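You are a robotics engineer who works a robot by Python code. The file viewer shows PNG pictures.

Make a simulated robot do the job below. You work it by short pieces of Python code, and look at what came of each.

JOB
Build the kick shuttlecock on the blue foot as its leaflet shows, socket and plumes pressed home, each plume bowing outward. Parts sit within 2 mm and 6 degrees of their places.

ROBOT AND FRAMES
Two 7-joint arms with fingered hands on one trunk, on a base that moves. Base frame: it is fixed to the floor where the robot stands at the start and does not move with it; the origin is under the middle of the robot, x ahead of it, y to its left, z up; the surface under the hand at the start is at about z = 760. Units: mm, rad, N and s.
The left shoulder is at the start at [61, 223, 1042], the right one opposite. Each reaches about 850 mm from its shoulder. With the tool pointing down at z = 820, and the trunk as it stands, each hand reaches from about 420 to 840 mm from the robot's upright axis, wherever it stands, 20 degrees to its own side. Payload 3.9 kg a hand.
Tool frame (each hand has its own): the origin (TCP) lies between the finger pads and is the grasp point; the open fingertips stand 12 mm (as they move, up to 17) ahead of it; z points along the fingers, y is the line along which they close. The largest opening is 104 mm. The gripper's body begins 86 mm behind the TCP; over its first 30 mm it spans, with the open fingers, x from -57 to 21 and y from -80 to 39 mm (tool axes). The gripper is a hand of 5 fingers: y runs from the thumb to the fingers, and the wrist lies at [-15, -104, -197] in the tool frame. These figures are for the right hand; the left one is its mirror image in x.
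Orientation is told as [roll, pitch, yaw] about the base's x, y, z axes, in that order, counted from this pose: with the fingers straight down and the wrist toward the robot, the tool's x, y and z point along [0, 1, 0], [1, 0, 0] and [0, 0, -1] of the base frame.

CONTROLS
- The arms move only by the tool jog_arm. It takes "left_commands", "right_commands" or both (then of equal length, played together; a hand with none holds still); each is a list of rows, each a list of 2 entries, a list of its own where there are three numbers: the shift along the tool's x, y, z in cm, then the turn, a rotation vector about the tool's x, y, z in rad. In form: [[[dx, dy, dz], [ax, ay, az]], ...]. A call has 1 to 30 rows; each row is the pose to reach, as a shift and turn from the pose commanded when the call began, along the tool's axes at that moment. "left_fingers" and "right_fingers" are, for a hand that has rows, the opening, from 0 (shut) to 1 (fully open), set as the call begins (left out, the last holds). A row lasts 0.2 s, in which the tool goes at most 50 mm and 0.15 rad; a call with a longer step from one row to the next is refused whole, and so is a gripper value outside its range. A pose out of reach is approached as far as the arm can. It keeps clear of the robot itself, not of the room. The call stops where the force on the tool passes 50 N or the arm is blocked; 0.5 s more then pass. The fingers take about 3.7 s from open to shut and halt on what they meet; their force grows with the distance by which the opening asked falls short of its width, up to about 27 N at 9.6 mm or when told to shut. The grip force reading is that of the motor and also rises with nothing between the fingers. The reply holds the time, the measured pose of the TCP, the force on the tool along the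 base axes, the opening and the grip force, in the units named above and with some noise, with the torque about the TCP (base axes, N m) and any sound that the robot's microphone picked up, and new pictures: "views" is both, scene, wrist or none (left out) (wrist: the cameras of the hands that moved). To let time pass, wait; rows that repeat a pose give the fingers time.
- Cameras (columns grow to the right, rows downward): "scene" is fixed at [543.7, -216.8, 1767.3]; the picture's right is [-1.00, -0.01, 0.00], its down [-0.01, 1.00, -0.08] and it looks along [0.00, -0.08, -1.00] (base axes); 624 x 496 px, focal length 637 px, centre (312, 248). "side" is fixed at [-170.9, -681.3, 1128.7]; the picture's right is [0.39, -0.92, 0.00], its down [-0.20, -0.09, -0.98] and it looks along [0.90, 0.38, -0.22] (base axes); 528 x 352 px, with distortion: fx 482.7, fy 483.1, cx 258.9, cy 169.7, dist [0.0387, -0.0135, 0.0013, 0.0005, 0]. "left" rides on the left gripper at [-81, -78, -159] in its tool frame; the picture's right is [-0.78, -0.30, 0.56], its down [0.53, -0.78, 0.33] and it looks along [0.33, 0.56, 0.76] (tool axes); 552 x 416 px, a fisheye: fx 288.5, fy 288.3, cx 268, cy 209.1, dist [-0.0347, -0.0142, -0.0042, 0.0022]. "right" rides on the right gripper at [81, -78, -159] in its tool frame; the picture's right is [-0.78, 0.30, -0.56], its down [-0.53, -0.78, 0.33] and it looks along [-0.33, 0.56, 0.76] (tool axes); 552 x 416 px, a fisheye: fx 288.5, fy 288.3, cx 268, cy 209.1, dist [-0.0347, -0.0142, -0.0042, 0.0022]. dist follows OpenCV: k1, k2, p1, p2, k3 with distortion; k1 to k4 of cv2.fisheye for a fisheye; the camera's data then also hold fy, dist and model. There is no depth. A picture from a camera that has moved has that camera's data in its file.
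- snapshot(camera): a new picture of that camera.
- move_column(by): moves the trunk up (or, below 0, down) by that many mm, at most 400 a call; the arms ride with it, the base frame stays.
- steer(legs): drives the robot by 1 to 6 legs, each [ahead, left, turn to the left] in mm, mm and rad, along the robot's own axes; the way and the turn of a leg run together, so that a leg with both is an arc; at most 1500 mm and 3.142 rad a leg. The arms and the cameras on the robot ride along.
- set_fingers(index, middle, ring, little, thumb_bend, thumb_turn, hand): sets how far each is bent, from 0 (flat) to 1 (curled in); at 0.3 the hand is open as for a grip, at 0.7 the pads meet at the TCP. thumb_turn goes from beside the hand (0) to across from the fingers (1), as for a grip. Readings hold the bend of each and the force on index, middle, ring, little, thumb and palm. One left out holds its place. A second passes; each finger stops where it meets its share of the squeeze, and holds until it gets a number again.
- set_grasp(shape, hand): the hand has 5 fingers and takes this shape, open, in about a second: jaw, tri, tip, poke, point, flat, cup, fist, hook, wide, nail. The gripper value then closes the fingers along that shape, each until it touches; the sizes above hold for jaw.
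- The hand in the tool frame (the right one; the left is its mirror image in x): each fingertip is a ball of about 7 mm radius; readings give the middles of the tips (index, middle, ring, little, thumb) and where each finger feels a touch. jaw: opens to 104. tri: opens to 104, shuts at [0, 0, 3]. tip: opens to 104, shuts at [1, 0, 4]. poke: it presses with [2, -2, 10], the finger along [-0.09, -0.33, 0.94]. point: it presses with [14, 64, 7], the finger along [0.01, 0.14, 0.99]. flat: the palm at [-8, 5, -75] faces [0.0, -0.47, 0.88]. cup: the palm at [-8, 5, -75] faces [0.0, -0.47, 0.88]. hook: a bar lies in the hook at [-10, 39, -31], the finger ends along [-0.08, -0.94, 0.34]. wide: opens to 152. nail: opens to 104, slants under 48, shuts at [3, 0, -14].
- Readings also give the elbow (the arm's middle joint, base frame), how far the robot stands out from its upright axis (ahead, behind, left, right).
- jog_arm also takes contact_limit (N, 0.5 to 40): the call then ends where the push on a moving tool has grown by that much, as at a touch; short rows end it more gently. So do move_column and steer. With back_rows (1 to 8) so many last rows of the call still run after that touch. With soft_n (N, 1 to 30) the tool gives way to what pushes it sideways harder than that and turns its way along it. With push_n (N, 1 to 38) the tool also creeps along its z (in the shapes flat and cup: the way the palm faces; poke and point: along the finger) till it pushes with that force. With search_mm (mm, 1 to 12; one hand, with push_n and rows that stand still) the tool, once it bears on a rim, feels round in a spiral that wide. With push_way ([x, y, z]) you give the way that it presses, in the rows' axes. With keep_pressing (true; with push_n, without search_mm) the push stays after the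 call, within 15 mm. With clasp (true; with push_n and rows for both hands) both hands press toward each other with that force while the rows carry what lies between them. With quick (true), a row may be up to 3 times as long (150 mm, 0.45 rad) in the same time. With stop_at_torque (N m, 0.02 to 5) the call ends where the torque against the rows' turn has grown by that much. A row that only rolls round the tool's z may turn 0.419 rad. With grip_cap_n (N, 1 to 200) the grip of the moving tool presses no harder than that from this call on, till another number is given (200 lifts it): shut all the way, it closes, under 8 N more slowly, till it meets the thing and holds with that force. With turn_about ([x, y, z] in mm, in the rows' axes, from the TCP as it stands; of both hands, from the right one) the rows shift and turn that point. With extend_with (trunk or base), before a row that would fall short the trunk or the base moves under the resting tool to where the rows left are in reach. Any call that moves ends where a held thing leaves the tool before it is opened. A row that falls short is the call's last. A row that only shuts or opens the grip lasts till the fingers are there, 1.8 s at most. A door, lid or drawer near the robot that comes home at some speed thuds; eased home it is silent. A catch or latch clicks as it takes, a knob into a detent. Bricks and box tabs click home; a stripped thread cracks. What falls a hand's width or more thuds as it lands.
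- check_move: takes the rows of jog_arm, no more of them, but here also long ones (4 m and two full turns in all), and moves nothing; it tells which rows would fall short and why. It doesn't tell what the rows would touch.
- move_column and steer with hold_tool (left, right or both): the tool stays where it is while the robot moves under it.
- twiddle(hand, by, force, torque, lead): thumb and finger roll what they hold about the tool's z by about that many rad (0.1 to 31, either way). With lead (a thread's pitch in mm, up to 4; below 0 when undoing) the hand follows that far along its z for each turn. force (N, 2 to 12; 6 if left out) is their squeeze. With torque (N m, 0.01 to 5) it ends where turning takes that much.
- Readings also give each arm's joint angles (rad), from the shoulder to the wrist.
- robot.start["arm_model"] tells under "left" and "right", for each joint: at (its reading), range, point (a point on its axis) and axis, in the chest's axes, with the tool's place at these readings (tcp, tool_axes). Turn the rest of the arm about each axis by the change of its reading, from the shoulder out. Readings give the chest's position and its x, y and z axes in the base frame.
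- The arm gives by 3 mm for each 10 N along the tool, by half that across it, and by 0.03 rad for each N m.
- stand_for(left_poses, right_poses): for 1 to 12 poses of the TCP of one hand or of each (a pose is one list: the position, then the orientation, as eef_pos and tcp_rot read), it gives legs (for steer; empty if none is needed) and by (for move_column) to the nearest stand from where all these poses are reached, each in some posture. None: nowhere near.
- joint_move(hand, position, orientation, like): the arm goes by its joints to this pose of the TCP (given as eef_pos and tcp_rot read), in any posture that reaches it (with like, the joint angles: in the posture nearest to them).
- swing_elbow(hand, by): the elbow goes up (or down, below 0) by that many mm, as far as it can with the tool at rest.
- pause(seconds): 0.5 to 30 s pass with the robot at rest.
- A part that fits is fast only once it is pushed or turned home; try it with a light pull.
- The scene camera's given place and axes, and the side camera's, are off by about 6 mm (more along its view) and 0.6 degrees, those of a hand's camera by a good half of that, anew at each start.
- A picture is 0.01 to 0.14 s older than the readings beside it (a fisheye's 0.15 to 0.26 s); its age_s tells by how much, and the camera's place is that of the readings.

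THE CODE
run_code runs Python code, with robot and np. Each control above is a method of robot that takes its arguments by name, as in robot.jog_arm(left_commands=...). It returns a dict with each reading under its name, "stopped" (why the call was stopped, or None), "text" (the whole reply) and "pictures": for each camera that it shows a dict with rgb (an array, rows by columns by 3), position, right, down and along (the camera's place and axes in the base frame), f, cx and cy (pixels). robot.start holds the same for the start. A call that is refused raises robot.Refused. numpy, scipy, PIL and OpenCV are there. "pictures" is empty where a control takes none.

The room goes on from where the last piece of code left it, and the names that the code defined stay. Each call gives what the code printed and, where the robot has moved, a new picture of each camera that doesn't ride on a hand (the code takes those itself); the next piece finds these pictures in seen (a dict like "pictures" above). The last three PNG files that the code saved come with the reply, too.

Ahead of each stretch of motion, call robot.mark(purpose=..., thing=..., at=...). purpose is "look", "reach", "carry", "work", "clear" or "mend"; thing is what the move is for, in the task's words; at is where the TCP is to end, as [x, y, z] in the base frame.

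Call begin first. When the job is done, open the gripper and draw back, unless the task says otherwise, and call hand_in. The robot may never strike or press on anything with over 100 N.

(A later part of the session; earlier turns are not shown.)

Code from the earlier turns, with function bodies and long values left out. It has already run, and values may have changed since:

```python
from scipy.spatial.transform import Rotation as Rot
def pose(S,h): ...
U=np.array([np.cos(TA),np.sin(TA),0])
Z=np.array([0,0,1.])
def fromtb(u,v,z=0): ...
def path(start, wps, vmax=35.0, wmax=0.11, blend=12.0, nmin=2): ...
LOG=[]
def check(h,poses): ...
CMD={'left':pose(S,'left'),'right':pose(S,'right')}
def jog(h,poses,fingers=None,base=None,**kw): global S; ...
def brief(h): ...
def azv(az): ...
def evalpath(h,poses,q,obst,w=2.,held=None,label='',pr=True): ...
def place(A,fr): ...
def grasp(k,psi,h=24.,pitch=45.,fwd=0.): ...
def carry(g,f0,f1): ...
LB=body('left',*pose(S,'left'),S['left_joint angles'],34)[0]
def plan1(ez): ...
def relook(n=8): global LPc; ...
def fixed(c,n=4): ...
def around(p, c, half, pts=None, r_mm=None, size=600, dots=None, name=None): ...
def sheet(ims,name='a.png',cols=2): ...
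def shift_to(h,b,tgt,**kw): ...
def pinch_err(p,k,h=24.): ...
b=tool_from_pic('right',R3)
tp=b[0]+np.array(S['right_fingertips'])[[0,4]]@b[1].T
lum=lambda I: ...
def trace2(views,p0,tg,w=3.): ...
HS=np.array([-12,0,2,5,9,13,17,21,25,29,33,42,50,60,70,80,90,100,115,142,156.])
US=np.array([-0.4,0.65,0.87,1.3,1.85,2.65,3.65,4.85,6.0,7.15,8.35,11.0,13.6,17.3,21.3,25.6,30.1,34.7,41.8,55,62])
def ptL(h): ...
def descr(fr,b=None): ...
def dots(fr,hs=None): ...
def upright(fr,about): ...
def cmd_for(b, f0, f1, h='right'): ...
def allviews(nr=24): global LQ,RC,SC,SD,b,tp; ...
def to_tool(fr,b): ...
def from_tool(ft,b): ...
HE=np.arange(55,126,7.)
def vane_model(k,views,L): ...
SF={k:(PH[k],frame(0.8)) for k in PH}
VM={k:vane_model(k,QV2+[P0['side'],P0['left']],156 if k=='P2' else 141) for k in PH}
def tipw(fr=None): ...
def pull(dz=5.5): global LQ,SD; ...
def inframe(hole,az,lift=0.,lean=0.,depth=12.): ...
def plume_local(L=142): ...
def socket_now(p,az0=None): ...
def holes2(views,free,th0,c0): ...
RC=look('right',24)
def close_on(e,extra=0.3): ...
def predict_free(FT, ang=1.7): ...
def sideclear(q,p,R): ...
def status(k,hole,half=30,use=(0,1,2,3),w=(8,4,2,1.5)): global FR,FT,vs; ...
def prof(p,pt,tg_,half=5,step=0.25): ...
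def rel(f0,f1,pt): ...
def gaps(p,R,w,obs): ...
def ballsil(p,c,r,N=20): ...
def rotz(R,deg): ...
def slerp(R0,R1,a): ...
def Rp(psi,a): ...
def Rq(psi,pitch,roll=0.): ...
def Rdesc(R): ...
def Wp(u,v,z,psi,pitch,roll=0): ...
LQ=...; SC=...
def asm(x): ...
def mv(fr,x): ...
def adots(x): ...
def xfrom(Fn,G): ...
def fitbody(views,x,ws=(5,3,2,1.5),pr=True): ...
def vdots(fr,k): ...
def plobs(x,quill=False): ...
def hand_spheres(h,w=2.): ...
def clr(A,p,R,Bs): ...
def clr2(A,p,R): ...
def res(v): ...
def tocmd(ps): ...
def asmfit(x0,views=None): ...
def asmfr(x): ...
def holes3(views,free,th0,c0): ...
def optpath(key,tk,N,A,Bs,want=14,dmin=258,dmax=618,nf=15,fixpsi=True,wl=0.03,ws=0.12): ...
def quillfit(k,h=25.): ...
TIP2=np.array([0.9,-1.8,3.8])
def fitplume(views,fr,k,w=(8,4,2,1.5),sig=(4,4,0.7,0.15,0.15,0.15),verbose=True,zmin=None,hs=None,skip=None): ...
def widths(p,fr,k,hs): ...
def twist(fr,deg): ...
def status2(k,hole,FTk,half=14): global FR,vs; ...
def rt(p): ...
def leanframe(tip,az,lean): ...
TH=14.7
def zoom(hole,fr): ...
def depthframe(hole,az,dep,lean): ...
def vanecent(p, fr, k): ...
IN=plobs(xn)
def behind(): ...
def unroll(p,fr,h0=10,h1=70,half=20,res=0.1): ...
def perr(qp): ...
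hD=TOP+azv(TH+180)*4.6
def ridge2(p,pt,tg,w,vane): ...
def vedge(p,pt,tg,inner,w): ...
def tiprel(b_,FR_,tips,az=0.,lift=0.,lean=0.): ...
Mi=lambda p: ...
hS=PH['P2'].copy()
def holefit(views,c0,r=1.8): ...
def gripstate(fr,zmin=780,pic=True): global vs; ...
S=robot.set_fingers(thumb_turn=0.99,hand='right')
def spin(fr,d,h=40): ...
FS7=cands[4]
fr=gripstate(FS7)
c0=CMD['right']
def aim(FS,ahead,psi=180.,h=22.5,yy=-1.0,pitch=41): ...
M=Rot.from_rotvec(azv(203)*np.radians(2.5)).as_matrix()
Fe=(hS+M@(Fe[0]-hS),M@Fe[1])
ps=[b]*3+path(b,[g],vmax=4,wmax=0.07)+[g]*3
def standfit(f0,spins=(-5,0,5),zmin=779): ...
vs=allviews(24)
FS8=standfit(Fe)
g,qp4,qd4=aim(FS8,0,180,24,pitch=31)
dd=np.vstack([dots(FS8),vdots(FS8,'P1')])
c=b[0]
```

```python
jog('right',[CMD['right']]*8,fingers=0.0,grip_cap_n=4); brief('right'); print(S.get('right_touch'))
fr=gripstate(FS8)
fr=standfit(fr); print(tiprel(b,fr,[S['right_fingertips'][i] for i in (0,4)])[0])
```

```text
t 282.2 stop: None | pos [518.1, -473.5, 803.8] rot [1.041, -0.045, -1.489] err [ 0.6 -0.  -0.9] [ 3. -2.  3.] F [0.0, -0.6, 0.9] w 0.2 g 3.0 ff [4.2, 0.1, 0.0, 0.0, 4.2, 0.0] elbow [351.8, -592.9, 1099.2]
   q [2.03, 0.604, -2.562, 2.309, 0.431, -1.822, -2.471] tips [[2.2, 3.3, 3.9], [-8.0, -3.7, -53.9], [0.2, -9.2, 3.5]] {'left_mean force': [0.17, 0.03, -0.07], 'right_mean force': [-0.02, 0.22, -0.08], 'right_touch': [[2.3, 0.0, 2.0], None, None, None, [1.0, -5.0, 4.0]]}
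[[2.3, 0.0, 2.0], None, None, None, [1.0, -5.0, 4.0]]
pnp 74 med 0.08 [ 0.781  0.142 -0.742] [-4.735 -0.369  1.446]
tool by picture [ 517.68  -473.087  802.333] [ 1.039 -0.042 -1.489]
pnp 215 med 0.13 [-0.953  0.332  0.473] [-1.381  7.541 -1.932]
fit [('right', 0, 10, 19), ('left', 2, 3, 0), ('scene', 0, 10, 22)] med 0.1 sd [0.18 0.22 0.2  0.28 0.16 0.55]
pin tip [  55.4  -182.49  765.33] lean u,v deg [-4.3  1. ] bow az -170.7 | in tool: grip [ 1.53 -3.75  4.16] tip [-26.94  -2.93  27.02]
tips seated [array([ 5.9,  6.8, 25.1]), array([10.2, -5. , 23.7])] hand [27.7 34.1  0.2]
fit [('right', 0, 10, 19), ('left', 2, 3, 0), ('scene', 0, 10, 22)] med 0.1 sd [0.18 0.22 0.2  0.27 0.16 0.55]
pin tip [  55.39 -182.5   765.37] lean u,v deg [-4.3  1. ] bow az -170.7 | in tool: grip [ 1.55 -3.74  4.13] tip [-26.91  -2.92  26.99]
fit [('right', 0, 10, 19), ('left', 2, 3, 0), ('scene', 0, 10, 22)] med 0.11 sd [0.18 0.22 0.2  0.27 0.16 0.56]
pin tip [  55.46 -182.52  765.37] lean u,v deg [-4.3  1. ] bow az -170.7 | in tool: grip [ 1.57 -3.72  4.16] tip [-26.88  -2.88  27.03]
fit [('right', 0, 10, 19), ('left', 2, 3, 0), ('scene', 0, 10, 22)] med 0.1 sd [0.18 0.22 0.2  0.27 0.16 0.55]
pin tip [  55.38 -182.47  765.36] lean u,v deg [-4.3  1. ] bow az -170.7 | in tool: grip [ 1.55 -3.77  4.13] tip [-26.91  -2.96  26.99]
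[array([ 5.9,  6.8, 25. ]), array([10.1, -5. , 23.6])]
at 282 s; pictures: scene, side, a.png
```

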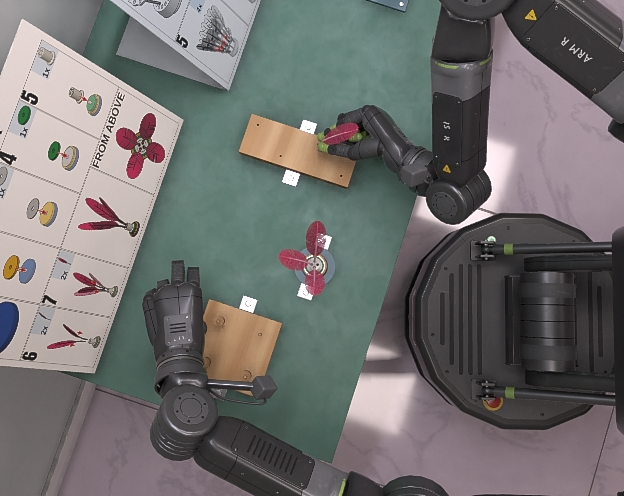

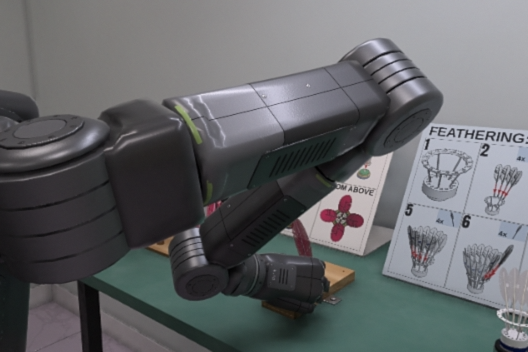

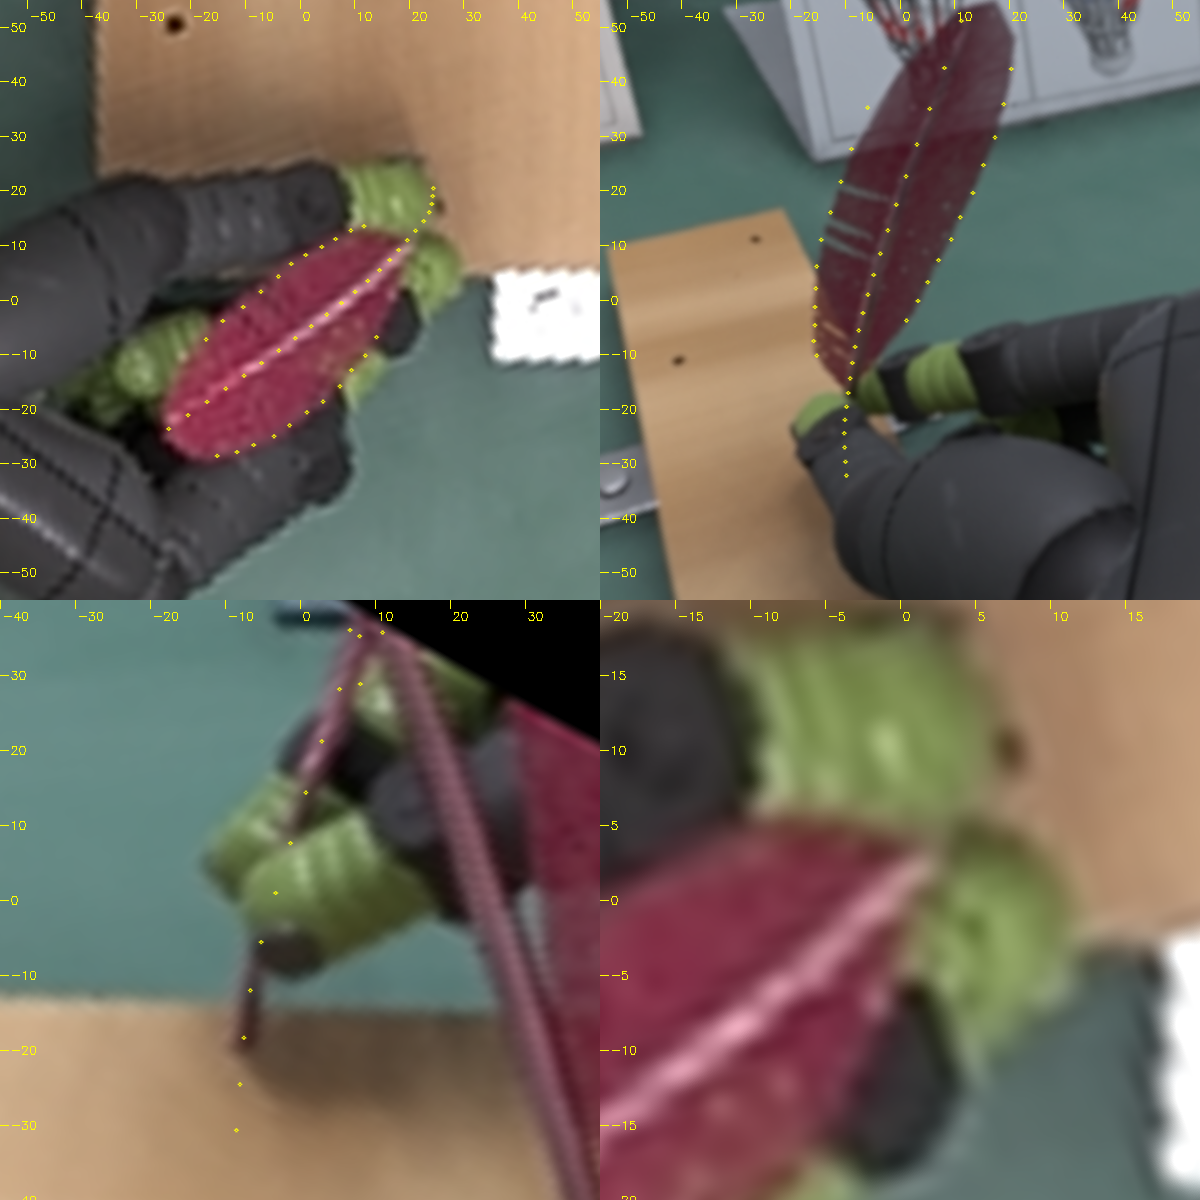

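```python
FS9=fr
Fe=depthframe(hS,189.5,12,5.6); M=Rot.from_rotvec(azv(189.5)*np.radians(2.8)).as_matrix(); Fe=(hS+M@(Fe[0]-hS),M@Fe[1]); descr(Fe)
g,qp4,qd4=aim(Fe,-0.35,172,24,yy=-2.0,pitch=30)
robot.mark(purpose='mend',thing='fourth plume',at=[float(x) for x in g[0]])
c0=CMD['right']; off=c0[0]-b[0]; dR=b[1].T@c0[1]
ps=[b]*3+path(b,[g],vmax=4,wmax=0.07)+[g]*3
evalpath('right',ps,np.array(S['right_joint angles']),{**IN,'left':LB},w=12)
if check('right',tocmd(ps)):
    jog('right',tocmd(ps),fingers=0.12); brief('right')
vs=allviews(24); FS9=standfit(Fe)
g,qp4,qd4=aim(FS9,-0.35,172,24,pitch=30); perr(qp4); print(Rdesc(g[1]),Rdesc(b[1]))
print(tiprel(b,FS9,[[2.0,4.3,3.9],[0.3,-9.1,3.4]])[0])
dd=np.vstack([dots(FS9),vdots(FS9,'P1')]); c=b[0]
sheet([around(SC,c+Z*30-U*20,55,dots=dd),around(RC,c+Z*50-U*20,55,dots=dd),around(LQ,c-Z*5,40,dots=dd),around(SC,c,20,dots=np.vstack([tp,dots(FS9)]))],'a.png')
```

```text
pin tip [  55.68 -183.48  765.51] lean u,v deg [-6.   1.8] bow az -170.2 
 14 ik True margin 0.01 j 6 elbow [ -62. -294. 1084.] {'table': (14.5, 'little', 13), 'stand': (0.4, 'little', 8)}
every row is in reach
t 286.0 stop: None | pos [516.9, -468.8, 804.9] rot [1.064, -0.005, -1.887] err [0.1 1.7 0. ] [-0.  5.  6.] F [0.0, -0.3, -1.1] w 12.3 g 0.1 ff [0.0, 0.0, 0.0, 0.0, 0.0, 0.1] elbow [378.7, -549.1, 1077.6]
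   q [1.925, 0.464, -2.335, 2.117, 0.873, -2.009, -2.276] tips [[0.5, 12.2, 4.1], [-8.6, -3.8, -47.2], [-0.3, -14.0, 3.2]] {'left_mean force': [0.03, 0.11, 0.26], 'right_mean force': [-0.31, -0.2, -0.03]}
pnp 80 med 0.08 [1.748 0.751 0.54 ] [-4.98  -1.342 -0.493]
tool by picture [ 516.059 -469.682  803.252] [ 1.063 -0.002 -1.885]
pnp 214 med 0.07 [-0.973  0.226  0.549] [-0.996  7.913 -1.805]
fit [('right', 0, 8, 20), ('left', 1, 3, 0), ('scene', 2, 9, 22)] med 0.09 sd [0.16 0.24 0.2  0.25 0.12 0.38]
pin tip [  55.76 -183.48  765.5 ] lean u,v deg [-5.3  3.5] bow az -170.9 | in tool: grip [ 0.76 -2.99  5.17] tip [-27.49  -1.34  28.25]
fit [('right', 0, 8, 20), ('left', 1, 3, 0), ('scene', 2, 9, 22)] med 0.1 sd [0.16 0.25 0.2  0.25 0.12 0.38]
pin tip [  55.77 -183.47  765.47] lean u,v deg [-5.3  3.5] bow az -170.9 | in tool: grip [ 0.75 -2.99  5.19] tip [-27.5   -1.35  28.27]
fit [('right', 0, 8, 20), ('left', 1, 3, 0), ('scene', 2, 9, 22)] med 0.1 sd [0.16 0.24 0.2  0.24 0.12 0.38]
pin tip [  55.78 -183.48  765.44] lean u,v deg [-5.3  3.5] bow az -170.9 | in tool: grip [ 0.73 -2.99  5.21] tip [-27.52  -1.34  28.29]
along -1.04 y -1.19 ahead 0.86 square -1.5
[-1.7 29.3 -1.5] [-0.6 29.1 -0.1]
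[array([ 9.3,  7.2, 25.7]), array([ 8.4, -6.3, 25.4])]
at 286 s; pictures: scene, side, a.png
```

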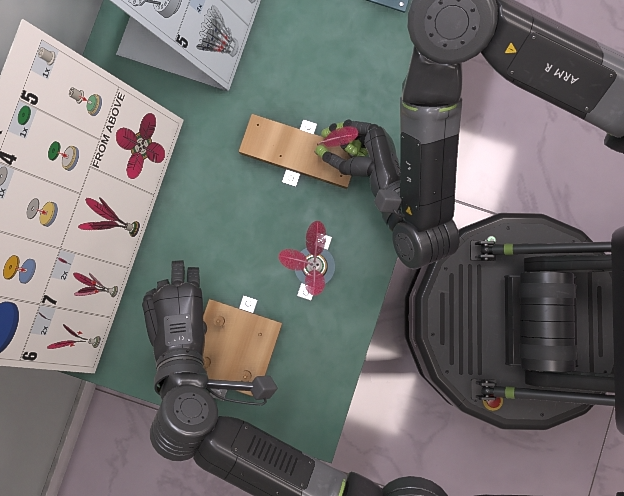

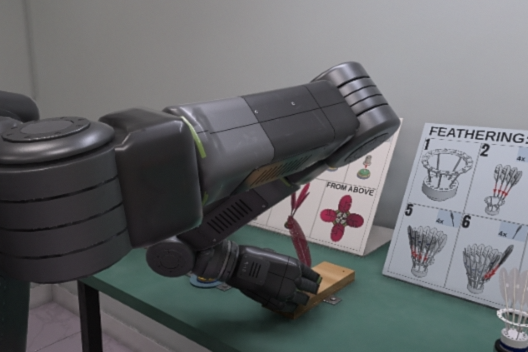

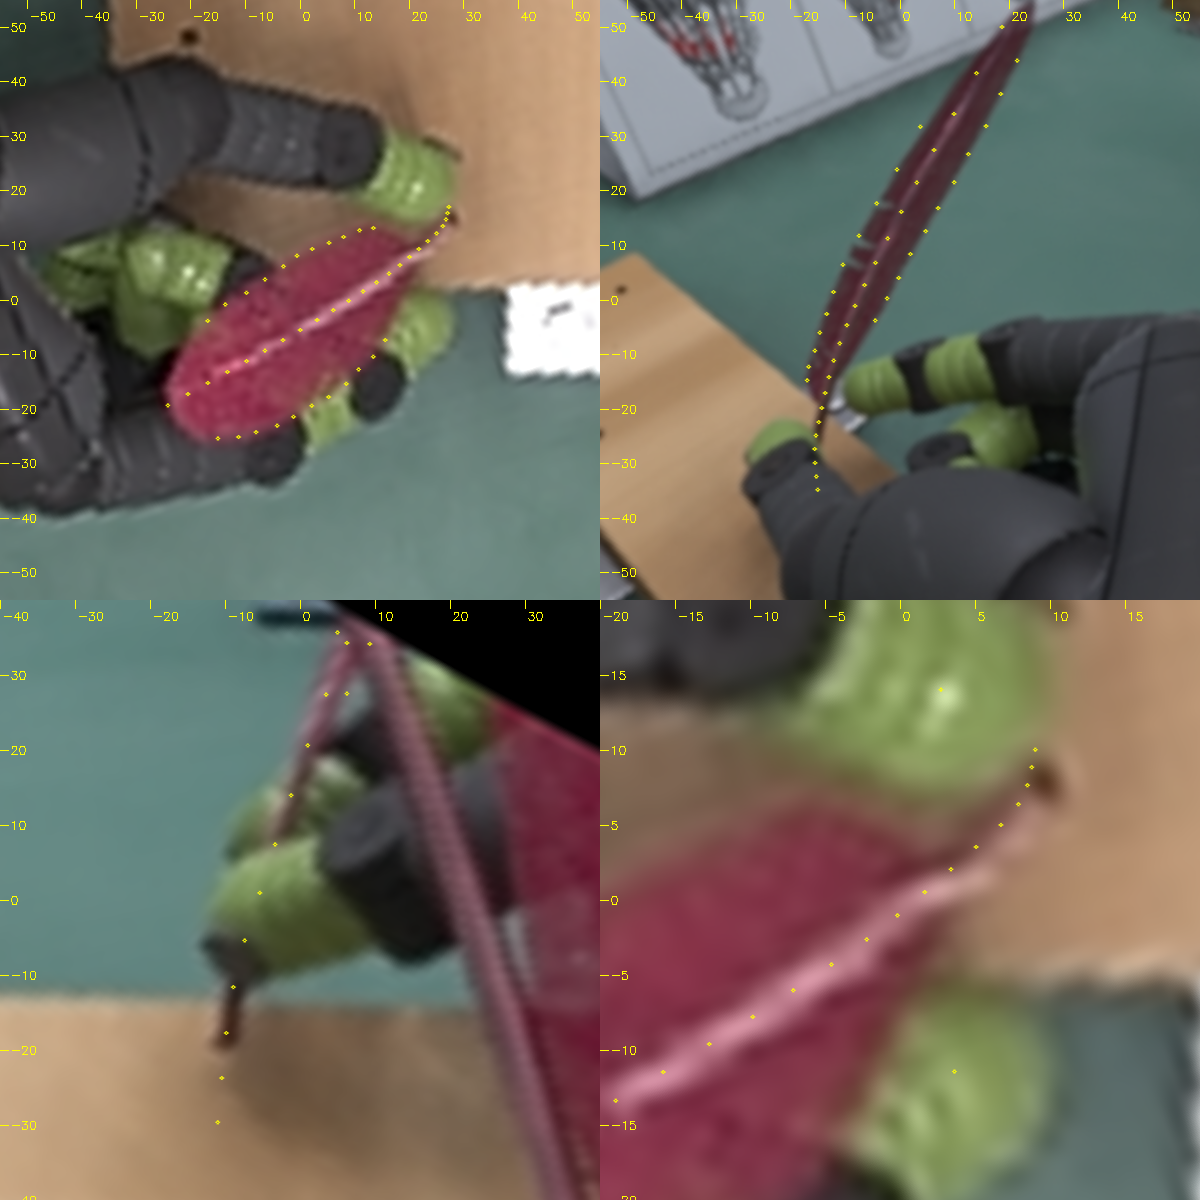

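```python
print(S['right_fingertips'])
for p_ in (30,32,33):
    g,qp4,qd4=aim(FS9,-0.4,172,24,yy=-2.4,pitch=p_); ps=path(b,[g],vmax=3,wmax=0.05)
    q=evalpath('right',[g,g],np.array(S['right_joint angles']),{**IN,'left':LB},w=12); print(q.round(2))
g,qp4,qd4=aim(FS9,-0.4,172,24,yy=-2.4,pitch=32)
robot.mark(purpose='mend',thing='fourth plume',at=[float(x) for x in g[0]])
c0=CMD['right']; off=c0[0]-b[0]; dR=b[1].T@c0[1]
ps=path(b,[g],vmax=3,wmax=0.05)+[g]*3
jog('right',tocmd(ps)); brief('right')
vs=allviews(24); FS9=standfit(FS9,(0,))
g,qp4,qd4=aim(FS9,-0.35,172,24,pitch=32); perr(qp4); print(Rdesc(g[1]),Rdesc(b[1]))
print(tiprel(b,FS9,[[2.0,4.3,3.9],[0.3,-9.1,3.4]])[0])
```

```text
[[0.5, 12.2, 4.1], [-8.6, -3.8, -47.2], [-24.7, -7.0, -54.4], [-35.5, -7.6, -62.5], [-0.3, -14.0, 3.2]]
 2 ik True margin 0.02 j 6 elbow [ -61. -288. 1085.] {'table': (16.0, 'little', 1), 'stand': (1.4, 'little', 0)}
[ 1.94  0.42 -2.37  2.08  0.92 -1.97 -2.26]
 2 ik True margin 0.03 j 6 elbow [ -62. -293. 1087.] {'table': (18.4, 'little', 1), 'stand': (3.7, 'little', 1)}
[ 1.95  0.44 -2.36  2.08  0.94 -1.96 -2.3 ]
 2 ik True margin 0.04 j 6 elbow [ -63. -295. 1088.] {'table': (19.6, 'little', 1), 'stand': (4.8, 'little', 1)}
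[ 1.95  0.44 -2.35  2.08  0.95 -1.95 -2.32]
t 287.5 stop: None | pos [520.0, -469.4, 803.6] rot [1.03, -0.022, -1.914] err [ 1.6  0.9 -0.8] [ 5. -2.  0.] F [0.5, 0.4, -0.1] w 12.3 g 0.0 ff [0.0, 0.0, 0.0, 0.0, 0.0, 0.0] elbow [379.4, -546.0, 1082.2]
   q [1.927, 0.459, -2.313, 2.086, 0.922, -2.005, -2.314] tips [[0.5, 12.2, 4.1], [-8.6, -3.8, -47.2], [-0.3, -14.0, 3.2]] {'left_mean force': [-0.2, 0.07, -0.04], 'right_mean force': [-0.12, 0.24, 0.08]}
pnp 81 med 0.07 [ 1.361  0.574 -0.208] [-4.71  -1.338 -1.986]
tool by picture [ 518.178 -469.519  802.919] [ 1.026 -0.021 -1.912]
pnp 213 med 0.07 [-0.784  0.291  0.441] [-1.238  7.194 -1.746]
fit [('right', 0, 0, 20), ('left', 0, 2, 0), ('scene', 2, 9, 22)] med 0.08 sd [0.24 0.28 0.2  0.26 0.17 0.49]
pin tip [  55.88 -183.62  765.52] lean u,v deg [-5.4  3.6] bow az -170.8 | in tool: grip [ 0.27 -2.18  3.26] tip [-27.07  -1.36  27.46]
along -0.02 y -0.38 ahead -0.83 square -0.0
[-1.7 31.2 -1.5] [-2.1 31.2 -1.2]
[array([ 7.4,  6.7, 25.1]), array([ 6.2, -6.8, 24.6])]
at 288 s; pictures: scene, side
```

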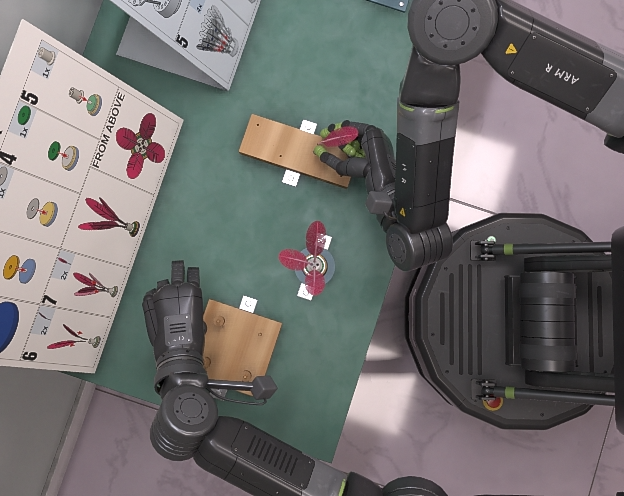

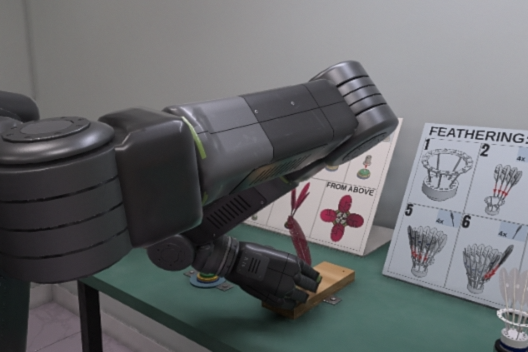

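```python
e,n=perr(qp4); c0=CMD['right']
jog('right',[(c0[0]-n*0.7,c0[1])]*4); brief('right')
vs=allviews(24); FS9=standfit(FS9,(0,))
g,qp4,qd4=aim(FS9,-0.35,172,24,pitch=32); perr(qp4); print(Rdesc(g[1]),Rdesc(b[1]))
print(tiprel(b,FS9,[[2.0,4.3,3.9],[0.3,-9.1,3.4]])[0])
```

```text
along -0.02 y -0.38 ahead -0.83 square -0.0
t 288.4 stop: None | pos [517.5, -468.3, 804.6] rot [1.027, -0.024, -1.915] err [-0.3  1.8  0.4] [ 4.  1. -1.] F [0.5, -0.6, -0.4] w 12.3 g 0.0 ff [0.0, 0.1, 0.0, 0.0, 0.1, 0.0] elbow [381.1, -547.3, 1079.8]
   q [1.925, 0.459, -2.313, 2.089, 0.922, -2.009, -2.311] tips [[0.5, 12.2, 4.1], [-8.6, -3.8, -47.2], [-0.3, -14.0, 3.2]] {'left_mean force': [-0.17, -0.07, 0.18], 'right_mean force': [-0.36, 0.16, 0.37]}
pnp 80 med 0.08 [ 1.245  0.15  -1.004] [-2.328  0.752 -2.727]
tool by picture [ 517.013 -469.006  802.772] [ 1.026 -0.021 -1.911]
pnp 215 med 0.07 [-0.856  0.298  0.398] [-1.462  7.339 -1.81 ]
fit [('right', 0, 1, 21), ('left', 1, 2, 0), ('scene', 2, 9, 22)] med 0.1 sd [0.24 0.28 0.2  0.26 0.16 0.45]
pin tip [  55.89 -183.27  765.5 ] lean u,v deg [-5.5  3.5] bow az -170.1 | in tool: grip [ 1.02 -2.35  4.26] tip [-26.31  -1.6   28.46]
along -0.26 y -0.55 ahead 0.40 square 0.2
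[-1.  31.2 -1.5] [-2.1 31.2 -1.2]
[array([ 8.8,  6.6, 25.1]), array([ 7.4, -6.8, 24.6])]
at 288 s; pictures: scene, side
```

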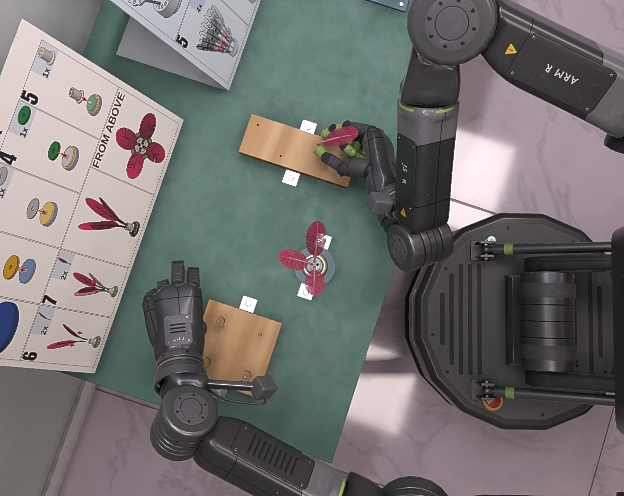

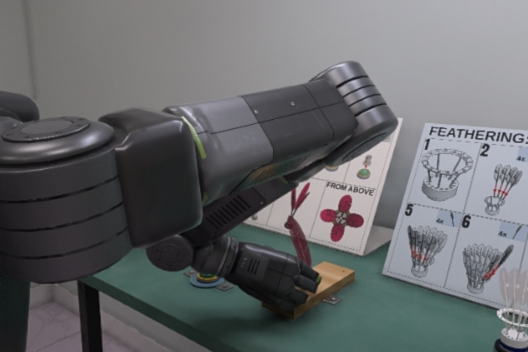

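```python
c0=CMD['right']
jog('right',[(c0[0]+n*0.3,c0[1])]*3); brief('right')
vs=allviews(24); FS9=standfit(FS9,(0,))
g,qp4,qd4=aim(FS9,-0.35,172,24,pitch=32); perr(qp4); print(Rdesc(g[1]),Rdesc(b[1]))
print(tiprel(b,FS9,[[2.0,4.3,3.9],[0.3,-9.1,3.4]])[0])
```

```text
t 289.1 stop: None | pos [518.3, -469.1, 804.7] rot [1.03, -0.023, -1.913] err [0.3 1.1 0.4] [ 4. -2.  1.] F [0.6, -0.7, 0.3] w 12.3 g 0.1 ff [0.1, 0.0, 0.1, 0.1, 0.1, 0.0] elbow [379.6, -549.0, 1081.4]
   q [1.927, 0.459, -2.314, 2.086, 0.92, -2.005, -2.313] tips [[0.5, 12.2, 4.1], [-8.6, -3.8, -47.2], [-0.3, -14.0, 3.2]] {'left_mean force': [-0.14, 0.05, -0.36], 'right_mean force': [0.25, -0.21, 0.08]}
pnp 81 med 0.07 [ 2.13   0.275 -0.465] [-2.807 -0.849 -2.799]
tool by picture [ 518.069 -469.434  802.318] [ 1.027 -0.022 -1.911]
pnp 214 med 0.08 [-0.876  0.331  0.437] [-1.328  7.382 -1.921]
fit [('right', 0, 0, 21), ('left', 1, 2, 0), ('scene', 1, 9, 22)] med 0.08 sd [0.27 0.31 0.2  0.28 0.17 0.38]
pin tip [  55.78 -183.6   765.53] lean u,v deg [-5.4  3.7] bow az -170.2 | in tool: grip [ 0.8  -2.18  2.98] tip [-26.55  -1.34  27.15]
along 0.54 y -0.38 ahead -0.63 square 0.0
[-1.1 31.3 -1.7] [-2.1 31.2 -1.2]
[array([ 7.6,  6.6, 24.5]), array([ 6.2, -6.8, 24. ])]
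at 289 s; pictures: scene, side
```

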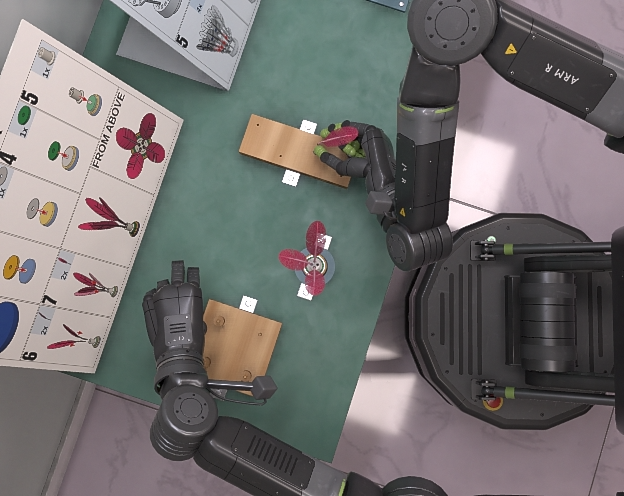

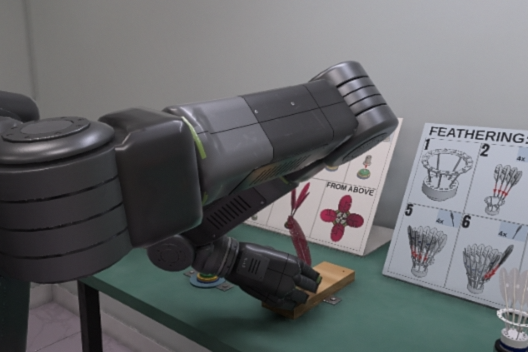

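```python
c0=CMD['right']
jog('right',[(c0[0]+qd4*0.5-n*0.1,c0[1])]*8,fingers=0.0,grip_cap_n=4); brief('right'); print(S.get('right_touch'))
fr=gripstate(FS9)
fr=standfit(fr); print(tiprel(b,fr,[S['right_fingertips'][i] for i in (0,4)])[0])
```

```text
t 291.5 stop: None | pos [518.2, -469.0, 804.9] rot [1.03, -0.023, -1.913] err [0.4 1.1 0.2] [ 4. -2.  1.] F [0.3, 0.6, -0.3] w 0.0 g 4.1 ff [4.5, 0.0, 0.0, 0.1, 4.8, 0.0] elbow [379.6, -549.0, 1081.4]
   q [1.927, 0.459, -2.314, 2.087, 0.92, -2.005, -2.313] tips [[0.9, 6.5, 3.8], [-8.5, -3.3, -54.8], [0.1, -7.7, 3.9]] {'left_mean force': [0.09, -0.04, 0.05], 'right_mean force': [-0.15, 0.24, 0.48], 'right_touch': [[0.9, 3.7, 2.1], None, None, None, [0.1, -1.3, 4.0]]}
[[0.9, 3.7, 2.1], None, None, None, [0.1, -1.3, 4.0]]
pnp 80 med 0.08 [ 2.38   0.134 -0.225] [-3.223 -1.423 -1.797]
tool by picture [ 517.943 -469.419  802.373] [ 1.028 -0.021 -1.911]
pnp 214 med 0.07 [-0.931  0.328  0.515] [-1.41   7.518 -1.926]
fit [('right', 0, 10, 9), ('left', 1, 1, 0), ('scene', 0, 10, 22)] med 0.09 sd [0.16 0.33 0.2  0.35 0.13 0.59]
pin tip [  56.17 -183.67  765.66] lean u,v deg [-5.8  0.5] bow az -166.2 | in tool: grip [1.04 0.11 3.3 ] tip [-26.24  -1.28  27.52]
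tips seated [array([ 9.1,  6.2, 24.1]), array([ 5.7, -7.5, 23.2])] hand [-1.  36.9 -0.9]
fit [('right', 0, 11, 5), ('left', 1, 1, 0), ('scene', 0, 10, 22)] med 0.1 sd [0.16 0.33 0.2  0.42 0.14 0.85]
pin tip [  56.25 -183.72  765.67] lean u,v deg [-5.9  0.6] bow az -165.5 | in tool: grip [1.05 0.1  3.33] tip [-26.19  -1.24  27.6 ]
fit [('right', 0, 14, 4), ('left', 1, 1, 0), ('scene', 0, 10, 22)] med 0.11 sd [0.14 0.33 0.2  0.43 0.13 0.87]
pin tip [  56.22 -183.73  765.66] lean u,v deg [-5.9  0.7] bow az -165.5 | in tool: grip [1.03 0.11 3.31] tip [-26.22  -1.23  27.58]
fit [('right', 0, 14, 4), ('left', 1, 1, 0), ('scene', 0, 10, 22)] med 0.1 sd [0.14 0.32 0.2  0.42 0.13 0.82]
pin tip [  56.23 -183.71  765.65] lean u,v deg [-5.9  0.6] bow az -165.5 | in tool: grip [1.03 0.11 3.32] tip [-26.22  -1.24  27.59]
[array([ 9.2,  6.2, 24.1]), array([ 5.6, -7.5, 23.2])]
at 292 s; pictures: scene, side, a.png
```

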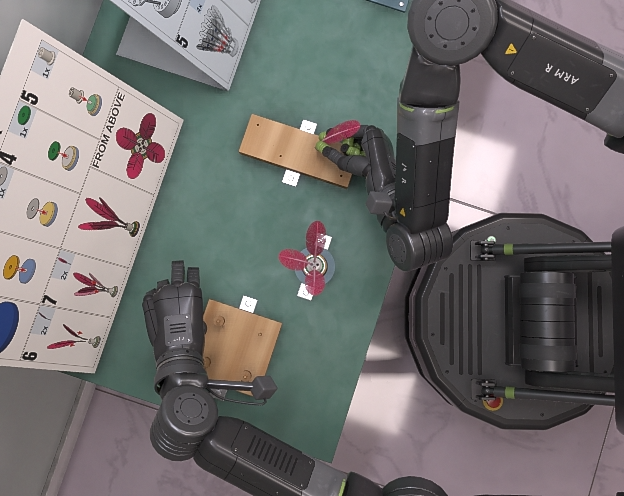

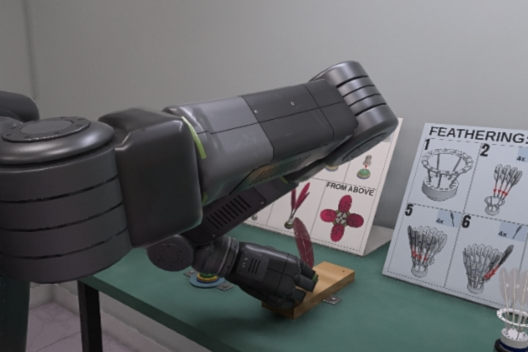

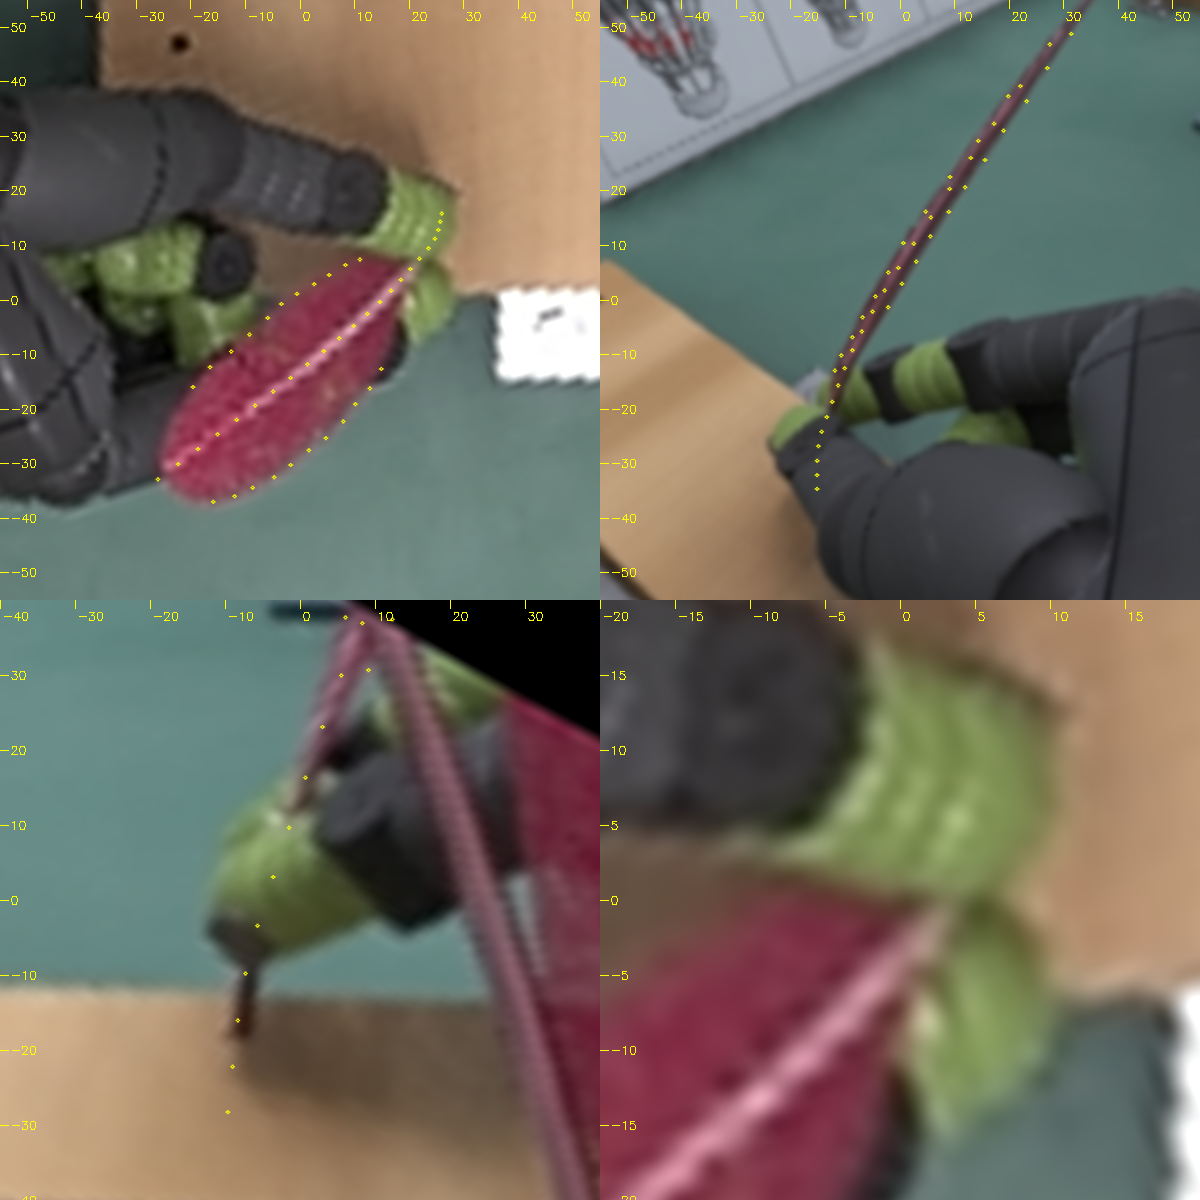

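```python
FS10=fr
jog('right',[CMD['right']]*5,fingers=0.0,grip_cap_n=5.5); brief('right'); print(S.get('right_touch'))
fr=gripstate(FS10)
fr=standfit(fr); print(tiprel(b,fr,[S['right_fingertips'][i] for i in (0,4)])[0])
```

```text
t 292.6 stop: None | pos [518.3, -469.0, 804.8] rot [1.03, -0.023, -1.913] err [0.5 1.1 0.1] [ 4. -2.  1.] F [-0.7, 0.2, 0.2] w 0.0 g 5.6 ff [5.7, 0.0, 0.0, 0.0, 6.0, 0.0] elbow [379.6, -549.0, 1081.4]
   q [1.927, 0.459, -2.314, 2.087, 0.92, -2.005, -2.313] tips [[0.8, 6.7, 4.9], [-8.5, -2.2, -56.9], [0.1, -6.7, 3.8]] {'left_mean force': [-0.18, -0.25, -0.17], 'right_mean force': [0.13, 0.22, 0.4], 'right_touch': [[1.0, 3.3, 2.8], None, None, None, [-0.3, 0.4, 4.2]]}
[[1.0, 3.3, 2.8], None, None, None, [-0.3, 0.4, 4.2]]
pnp 79 med 0.09 [ 2.258  0.104 -0.203] [-3.814 -1.064 -1.847]
tool by picture [ 518.004 -469.448  802.324] [ 1.027 -0.02  -1.911]
pnp 212 med 0.08 [-0.91   0.193  0.486] [-1.243  7.656 -1.81 ]
fit [('right', 0, 14, 0), ('left', 0, 1, 0), ('scene', 0, 10, 22)] med 0.06 sd [0.15 0.35 0.2  0.75 0.15 1.61]
pin tip [  55.37 -184.11  765.63] lean u,v deg [-5.7  1.1] bow az -157.5 | in tool: grip [0.74 0.61 2.71] tip [-26.66  -0.8   26.81]
tips seated [array([ 8.6,  6.3, 23.1]), array([ 4.2, -6.4, 23.2])] hand [-9.7 36.9 -0.2]
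fit [('right', 0, 14, 0), ('left', 0, 1, 0), ('scene', 0, 10, 22)] med 0.06 sd [0.15 0.35 0.2  0.74 0.15 1.59]
pin tip [  55.35 -184.1   765.64] lean u,v deg [-5.7  1.1] bow az -157.5 | in tool: grip [0.74 0.6  2.7 ] tip [-26.66  -0.81  26.79]
fit [('right', 0, 14, 0), ('left', 0, 1, 0), ('scene', 0, 10, 22)] med 0.06 sd [0.15 0.35 0.2  0.74 0.15 1.58]
pin tip [  55.38 -184.13  765.64] lean u,v deg [-5.7  1.1] bow az -157.5 | in tool: grip [0.75 0.62 2.71] tip [-26.65  -0.78  26.81]
fit [('right', 0, 14, 0), ('left', 0, 1, 0), ('scene', 0, 10, 22)] med 0.06 sd [0.15 0.35 0.2  0.75 0.15 1.61]
pin tip [  55.37 -184.11  765.64] lean u,v deg [-5.7  1.2] bow az -157.4 | in tool: grip [0.74 0.6  2.71] tip [-26.65  -0.8   26.81]
[array([ 8.6,  6.3, 23.1]), array([ 4.2, -6.4, 23.2])]
at 293 s; pictures: scene, side, a.png
```

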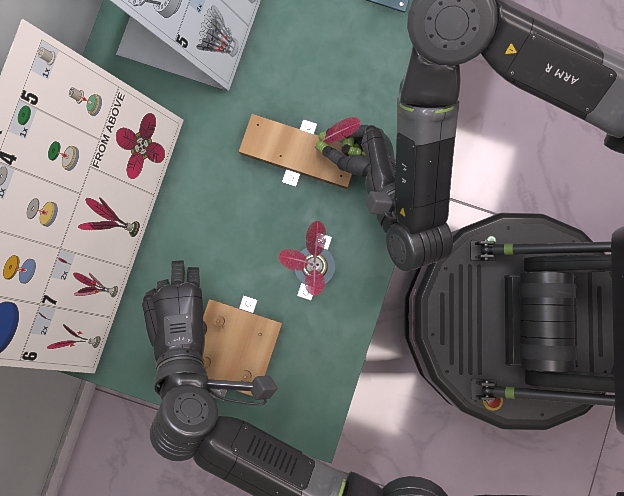

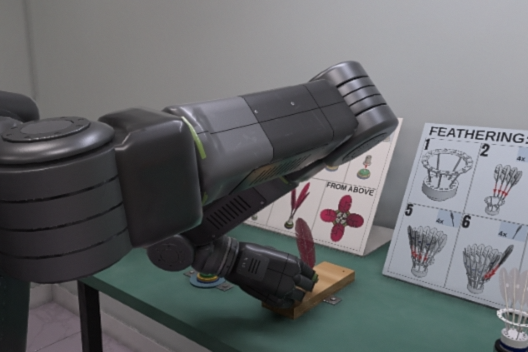

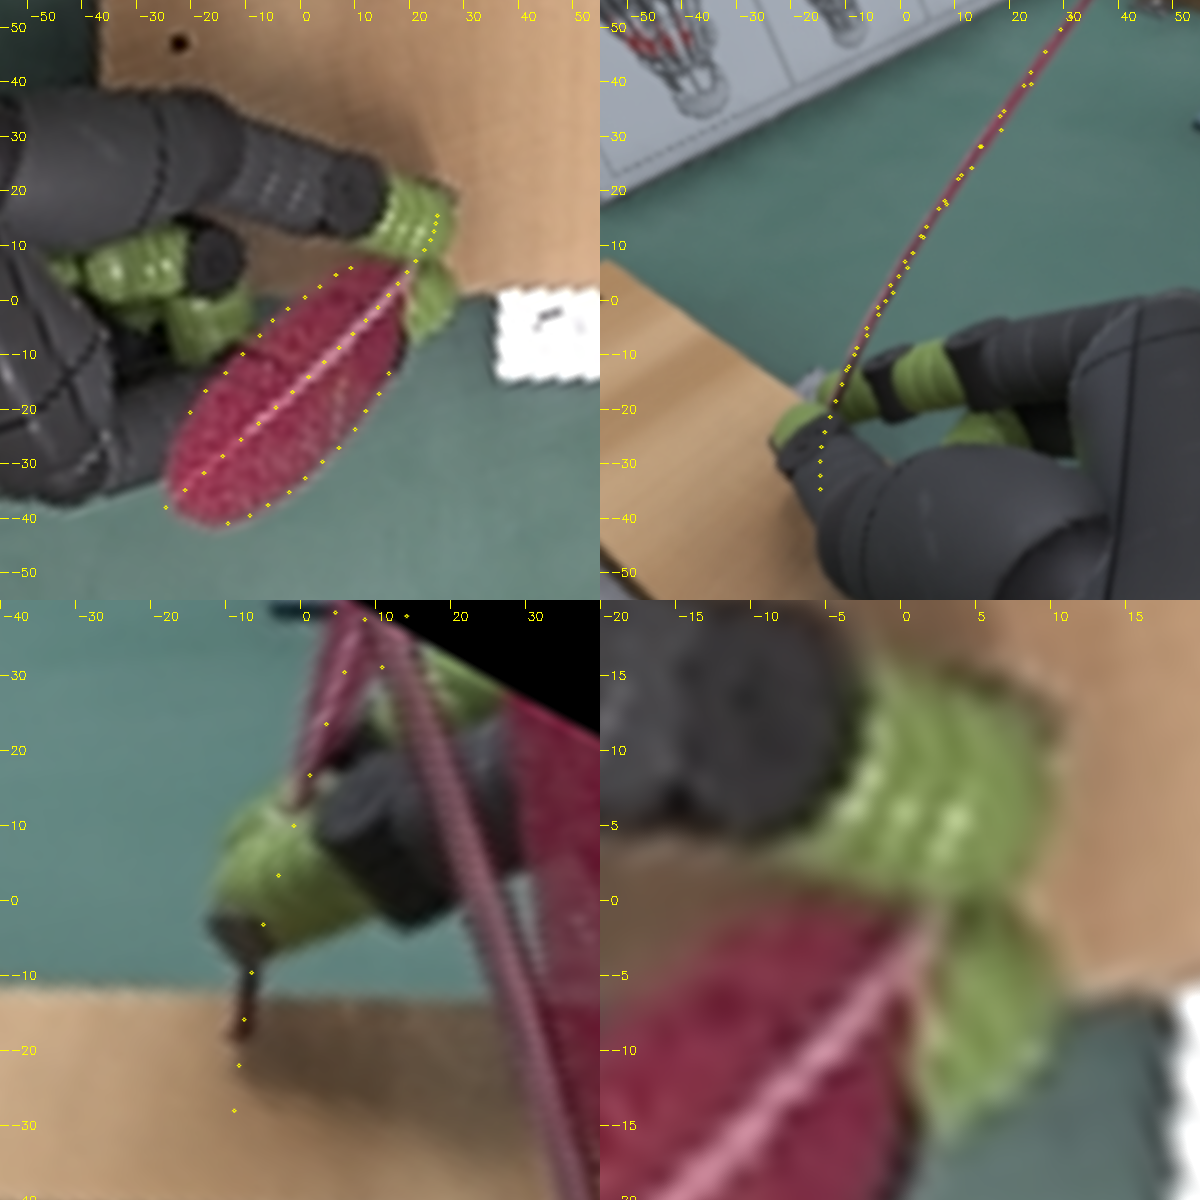

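```python
FS10=fr; print(S['right_bend'])
S=robot.set_fingers(index=0.735,thumb_bend=0.69,hand='right'); brief('right'); print(S['right_bend'],S.get('right_touch'))
fr=gripstate(FS10)
fr=standfit(fr); print(tiprel(b,fr,[S['right_fingertips'][i] for i in (0,4)])[0])
```

```text
[0.68, 1.0, 1.0, 1.0, 0.7, 1.0]
t 293.5 stop: None | pos [518.3, -469.2, 804.7] rot [1.027, -0.021, -1.916] err [ 0.5  0.9 -0. ] [ 7.  0. -2.] F [0.5, -1.0, 0.1] w 2.7 g 0.1 ff [0.1, 0.0, 0.0, 0.0, 0.1, 0.1] elbow [379.6, -549.0, 1081.4]
   q [1.927, 0.459, -2.314, 2.086, 0.92, -2.005, -2.313] tips [[1.5, 8.4, 5.5], [-8.5, -2.2, -56.9], [0.2, -8.2, 4.5]] {'left_mean force': [0.38, 0.08, 0.02], 'right_mean force': [-0.02, 0.32, -0.22]}
[0.67, 1.0, 1.0, 1.0, 0.7, 1.0] None
pnp 81 med 0.09 [ 1.983  0.046 -0.46 ] [-3.103  0.204 -3.002]
tool by picture [ 517.928 -469.578  802.508] [ 1.026 -0.022 -1.911]
pnp 215 med 0.08 [-0.858  0.303  0.44 ] [-1.355  7.401 -1.744]
fit [('right', 0, 9, 1), ('left', 0, 1, 0), ('scene', 0, 10, 22)] med 0.1 sd [0.22 0.36 0.2  0.69 0.26 1.34]
pin tip [  55.55 -184.42  765.7 ] lean u,v deg [-6.2  1.4] bow az -157.0 | in tool: grip [0.56 0.6  2.73] tip [-26.61  -0.71  27.1 ]
tips seated [array([ 8.4,  8.2, 23.4]), array([ 2.9, -7.5, 23. ])] hand [-10.1  37.5  -0. ]
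fit [('right', 0, 14, 0), ('left', 0, 2, 0), ('scene', 0, 10, 22)] med 0.09 sd [0.22 0.36 0.2  0.81 0.2  1.77]
pin tip [  55.85 -184.27  765.74] lean u,v deg [-6.5  1.5] bow az -156.2 | in tool: grip [0.65 0.46 2.85] tip [-26.41  -0.86  27.33]
fit [('right', 0, 13, 0), ('left', 0, 2, 0), ('scene', 0, 10, 22)] med 0.08 sd [0.24 0.36 0.2  0.82 0.23 1.81]
pin tip [  55.69 -184.42  765.73] lean u,v deg [-6.4  1.6] bow az -156.1 | in tool: grip [0.6  0.54 2.77] tip [-26.5   -0.71  27.21]
fit [('right', 0, 14, 0), ('left', 0, 2, 0), ('scene', 0, 10, 22)] med 0.09 sd [0.23 0.36 0.2  0.81 0.2  1.76]
pin tip [  55.85 -184.26  765.74] lean u,v deg [-6.5  1.4] bow az -156.3 | in tool: grip [0.64 0.47 2.85] tip [-26.42  -0.87  27.33]
[array([ 8.7,  8.3, 23.4]), array([ 2.9, -7.4, 23. ])]
at 294 s; pictures: scene, side, a.png
```

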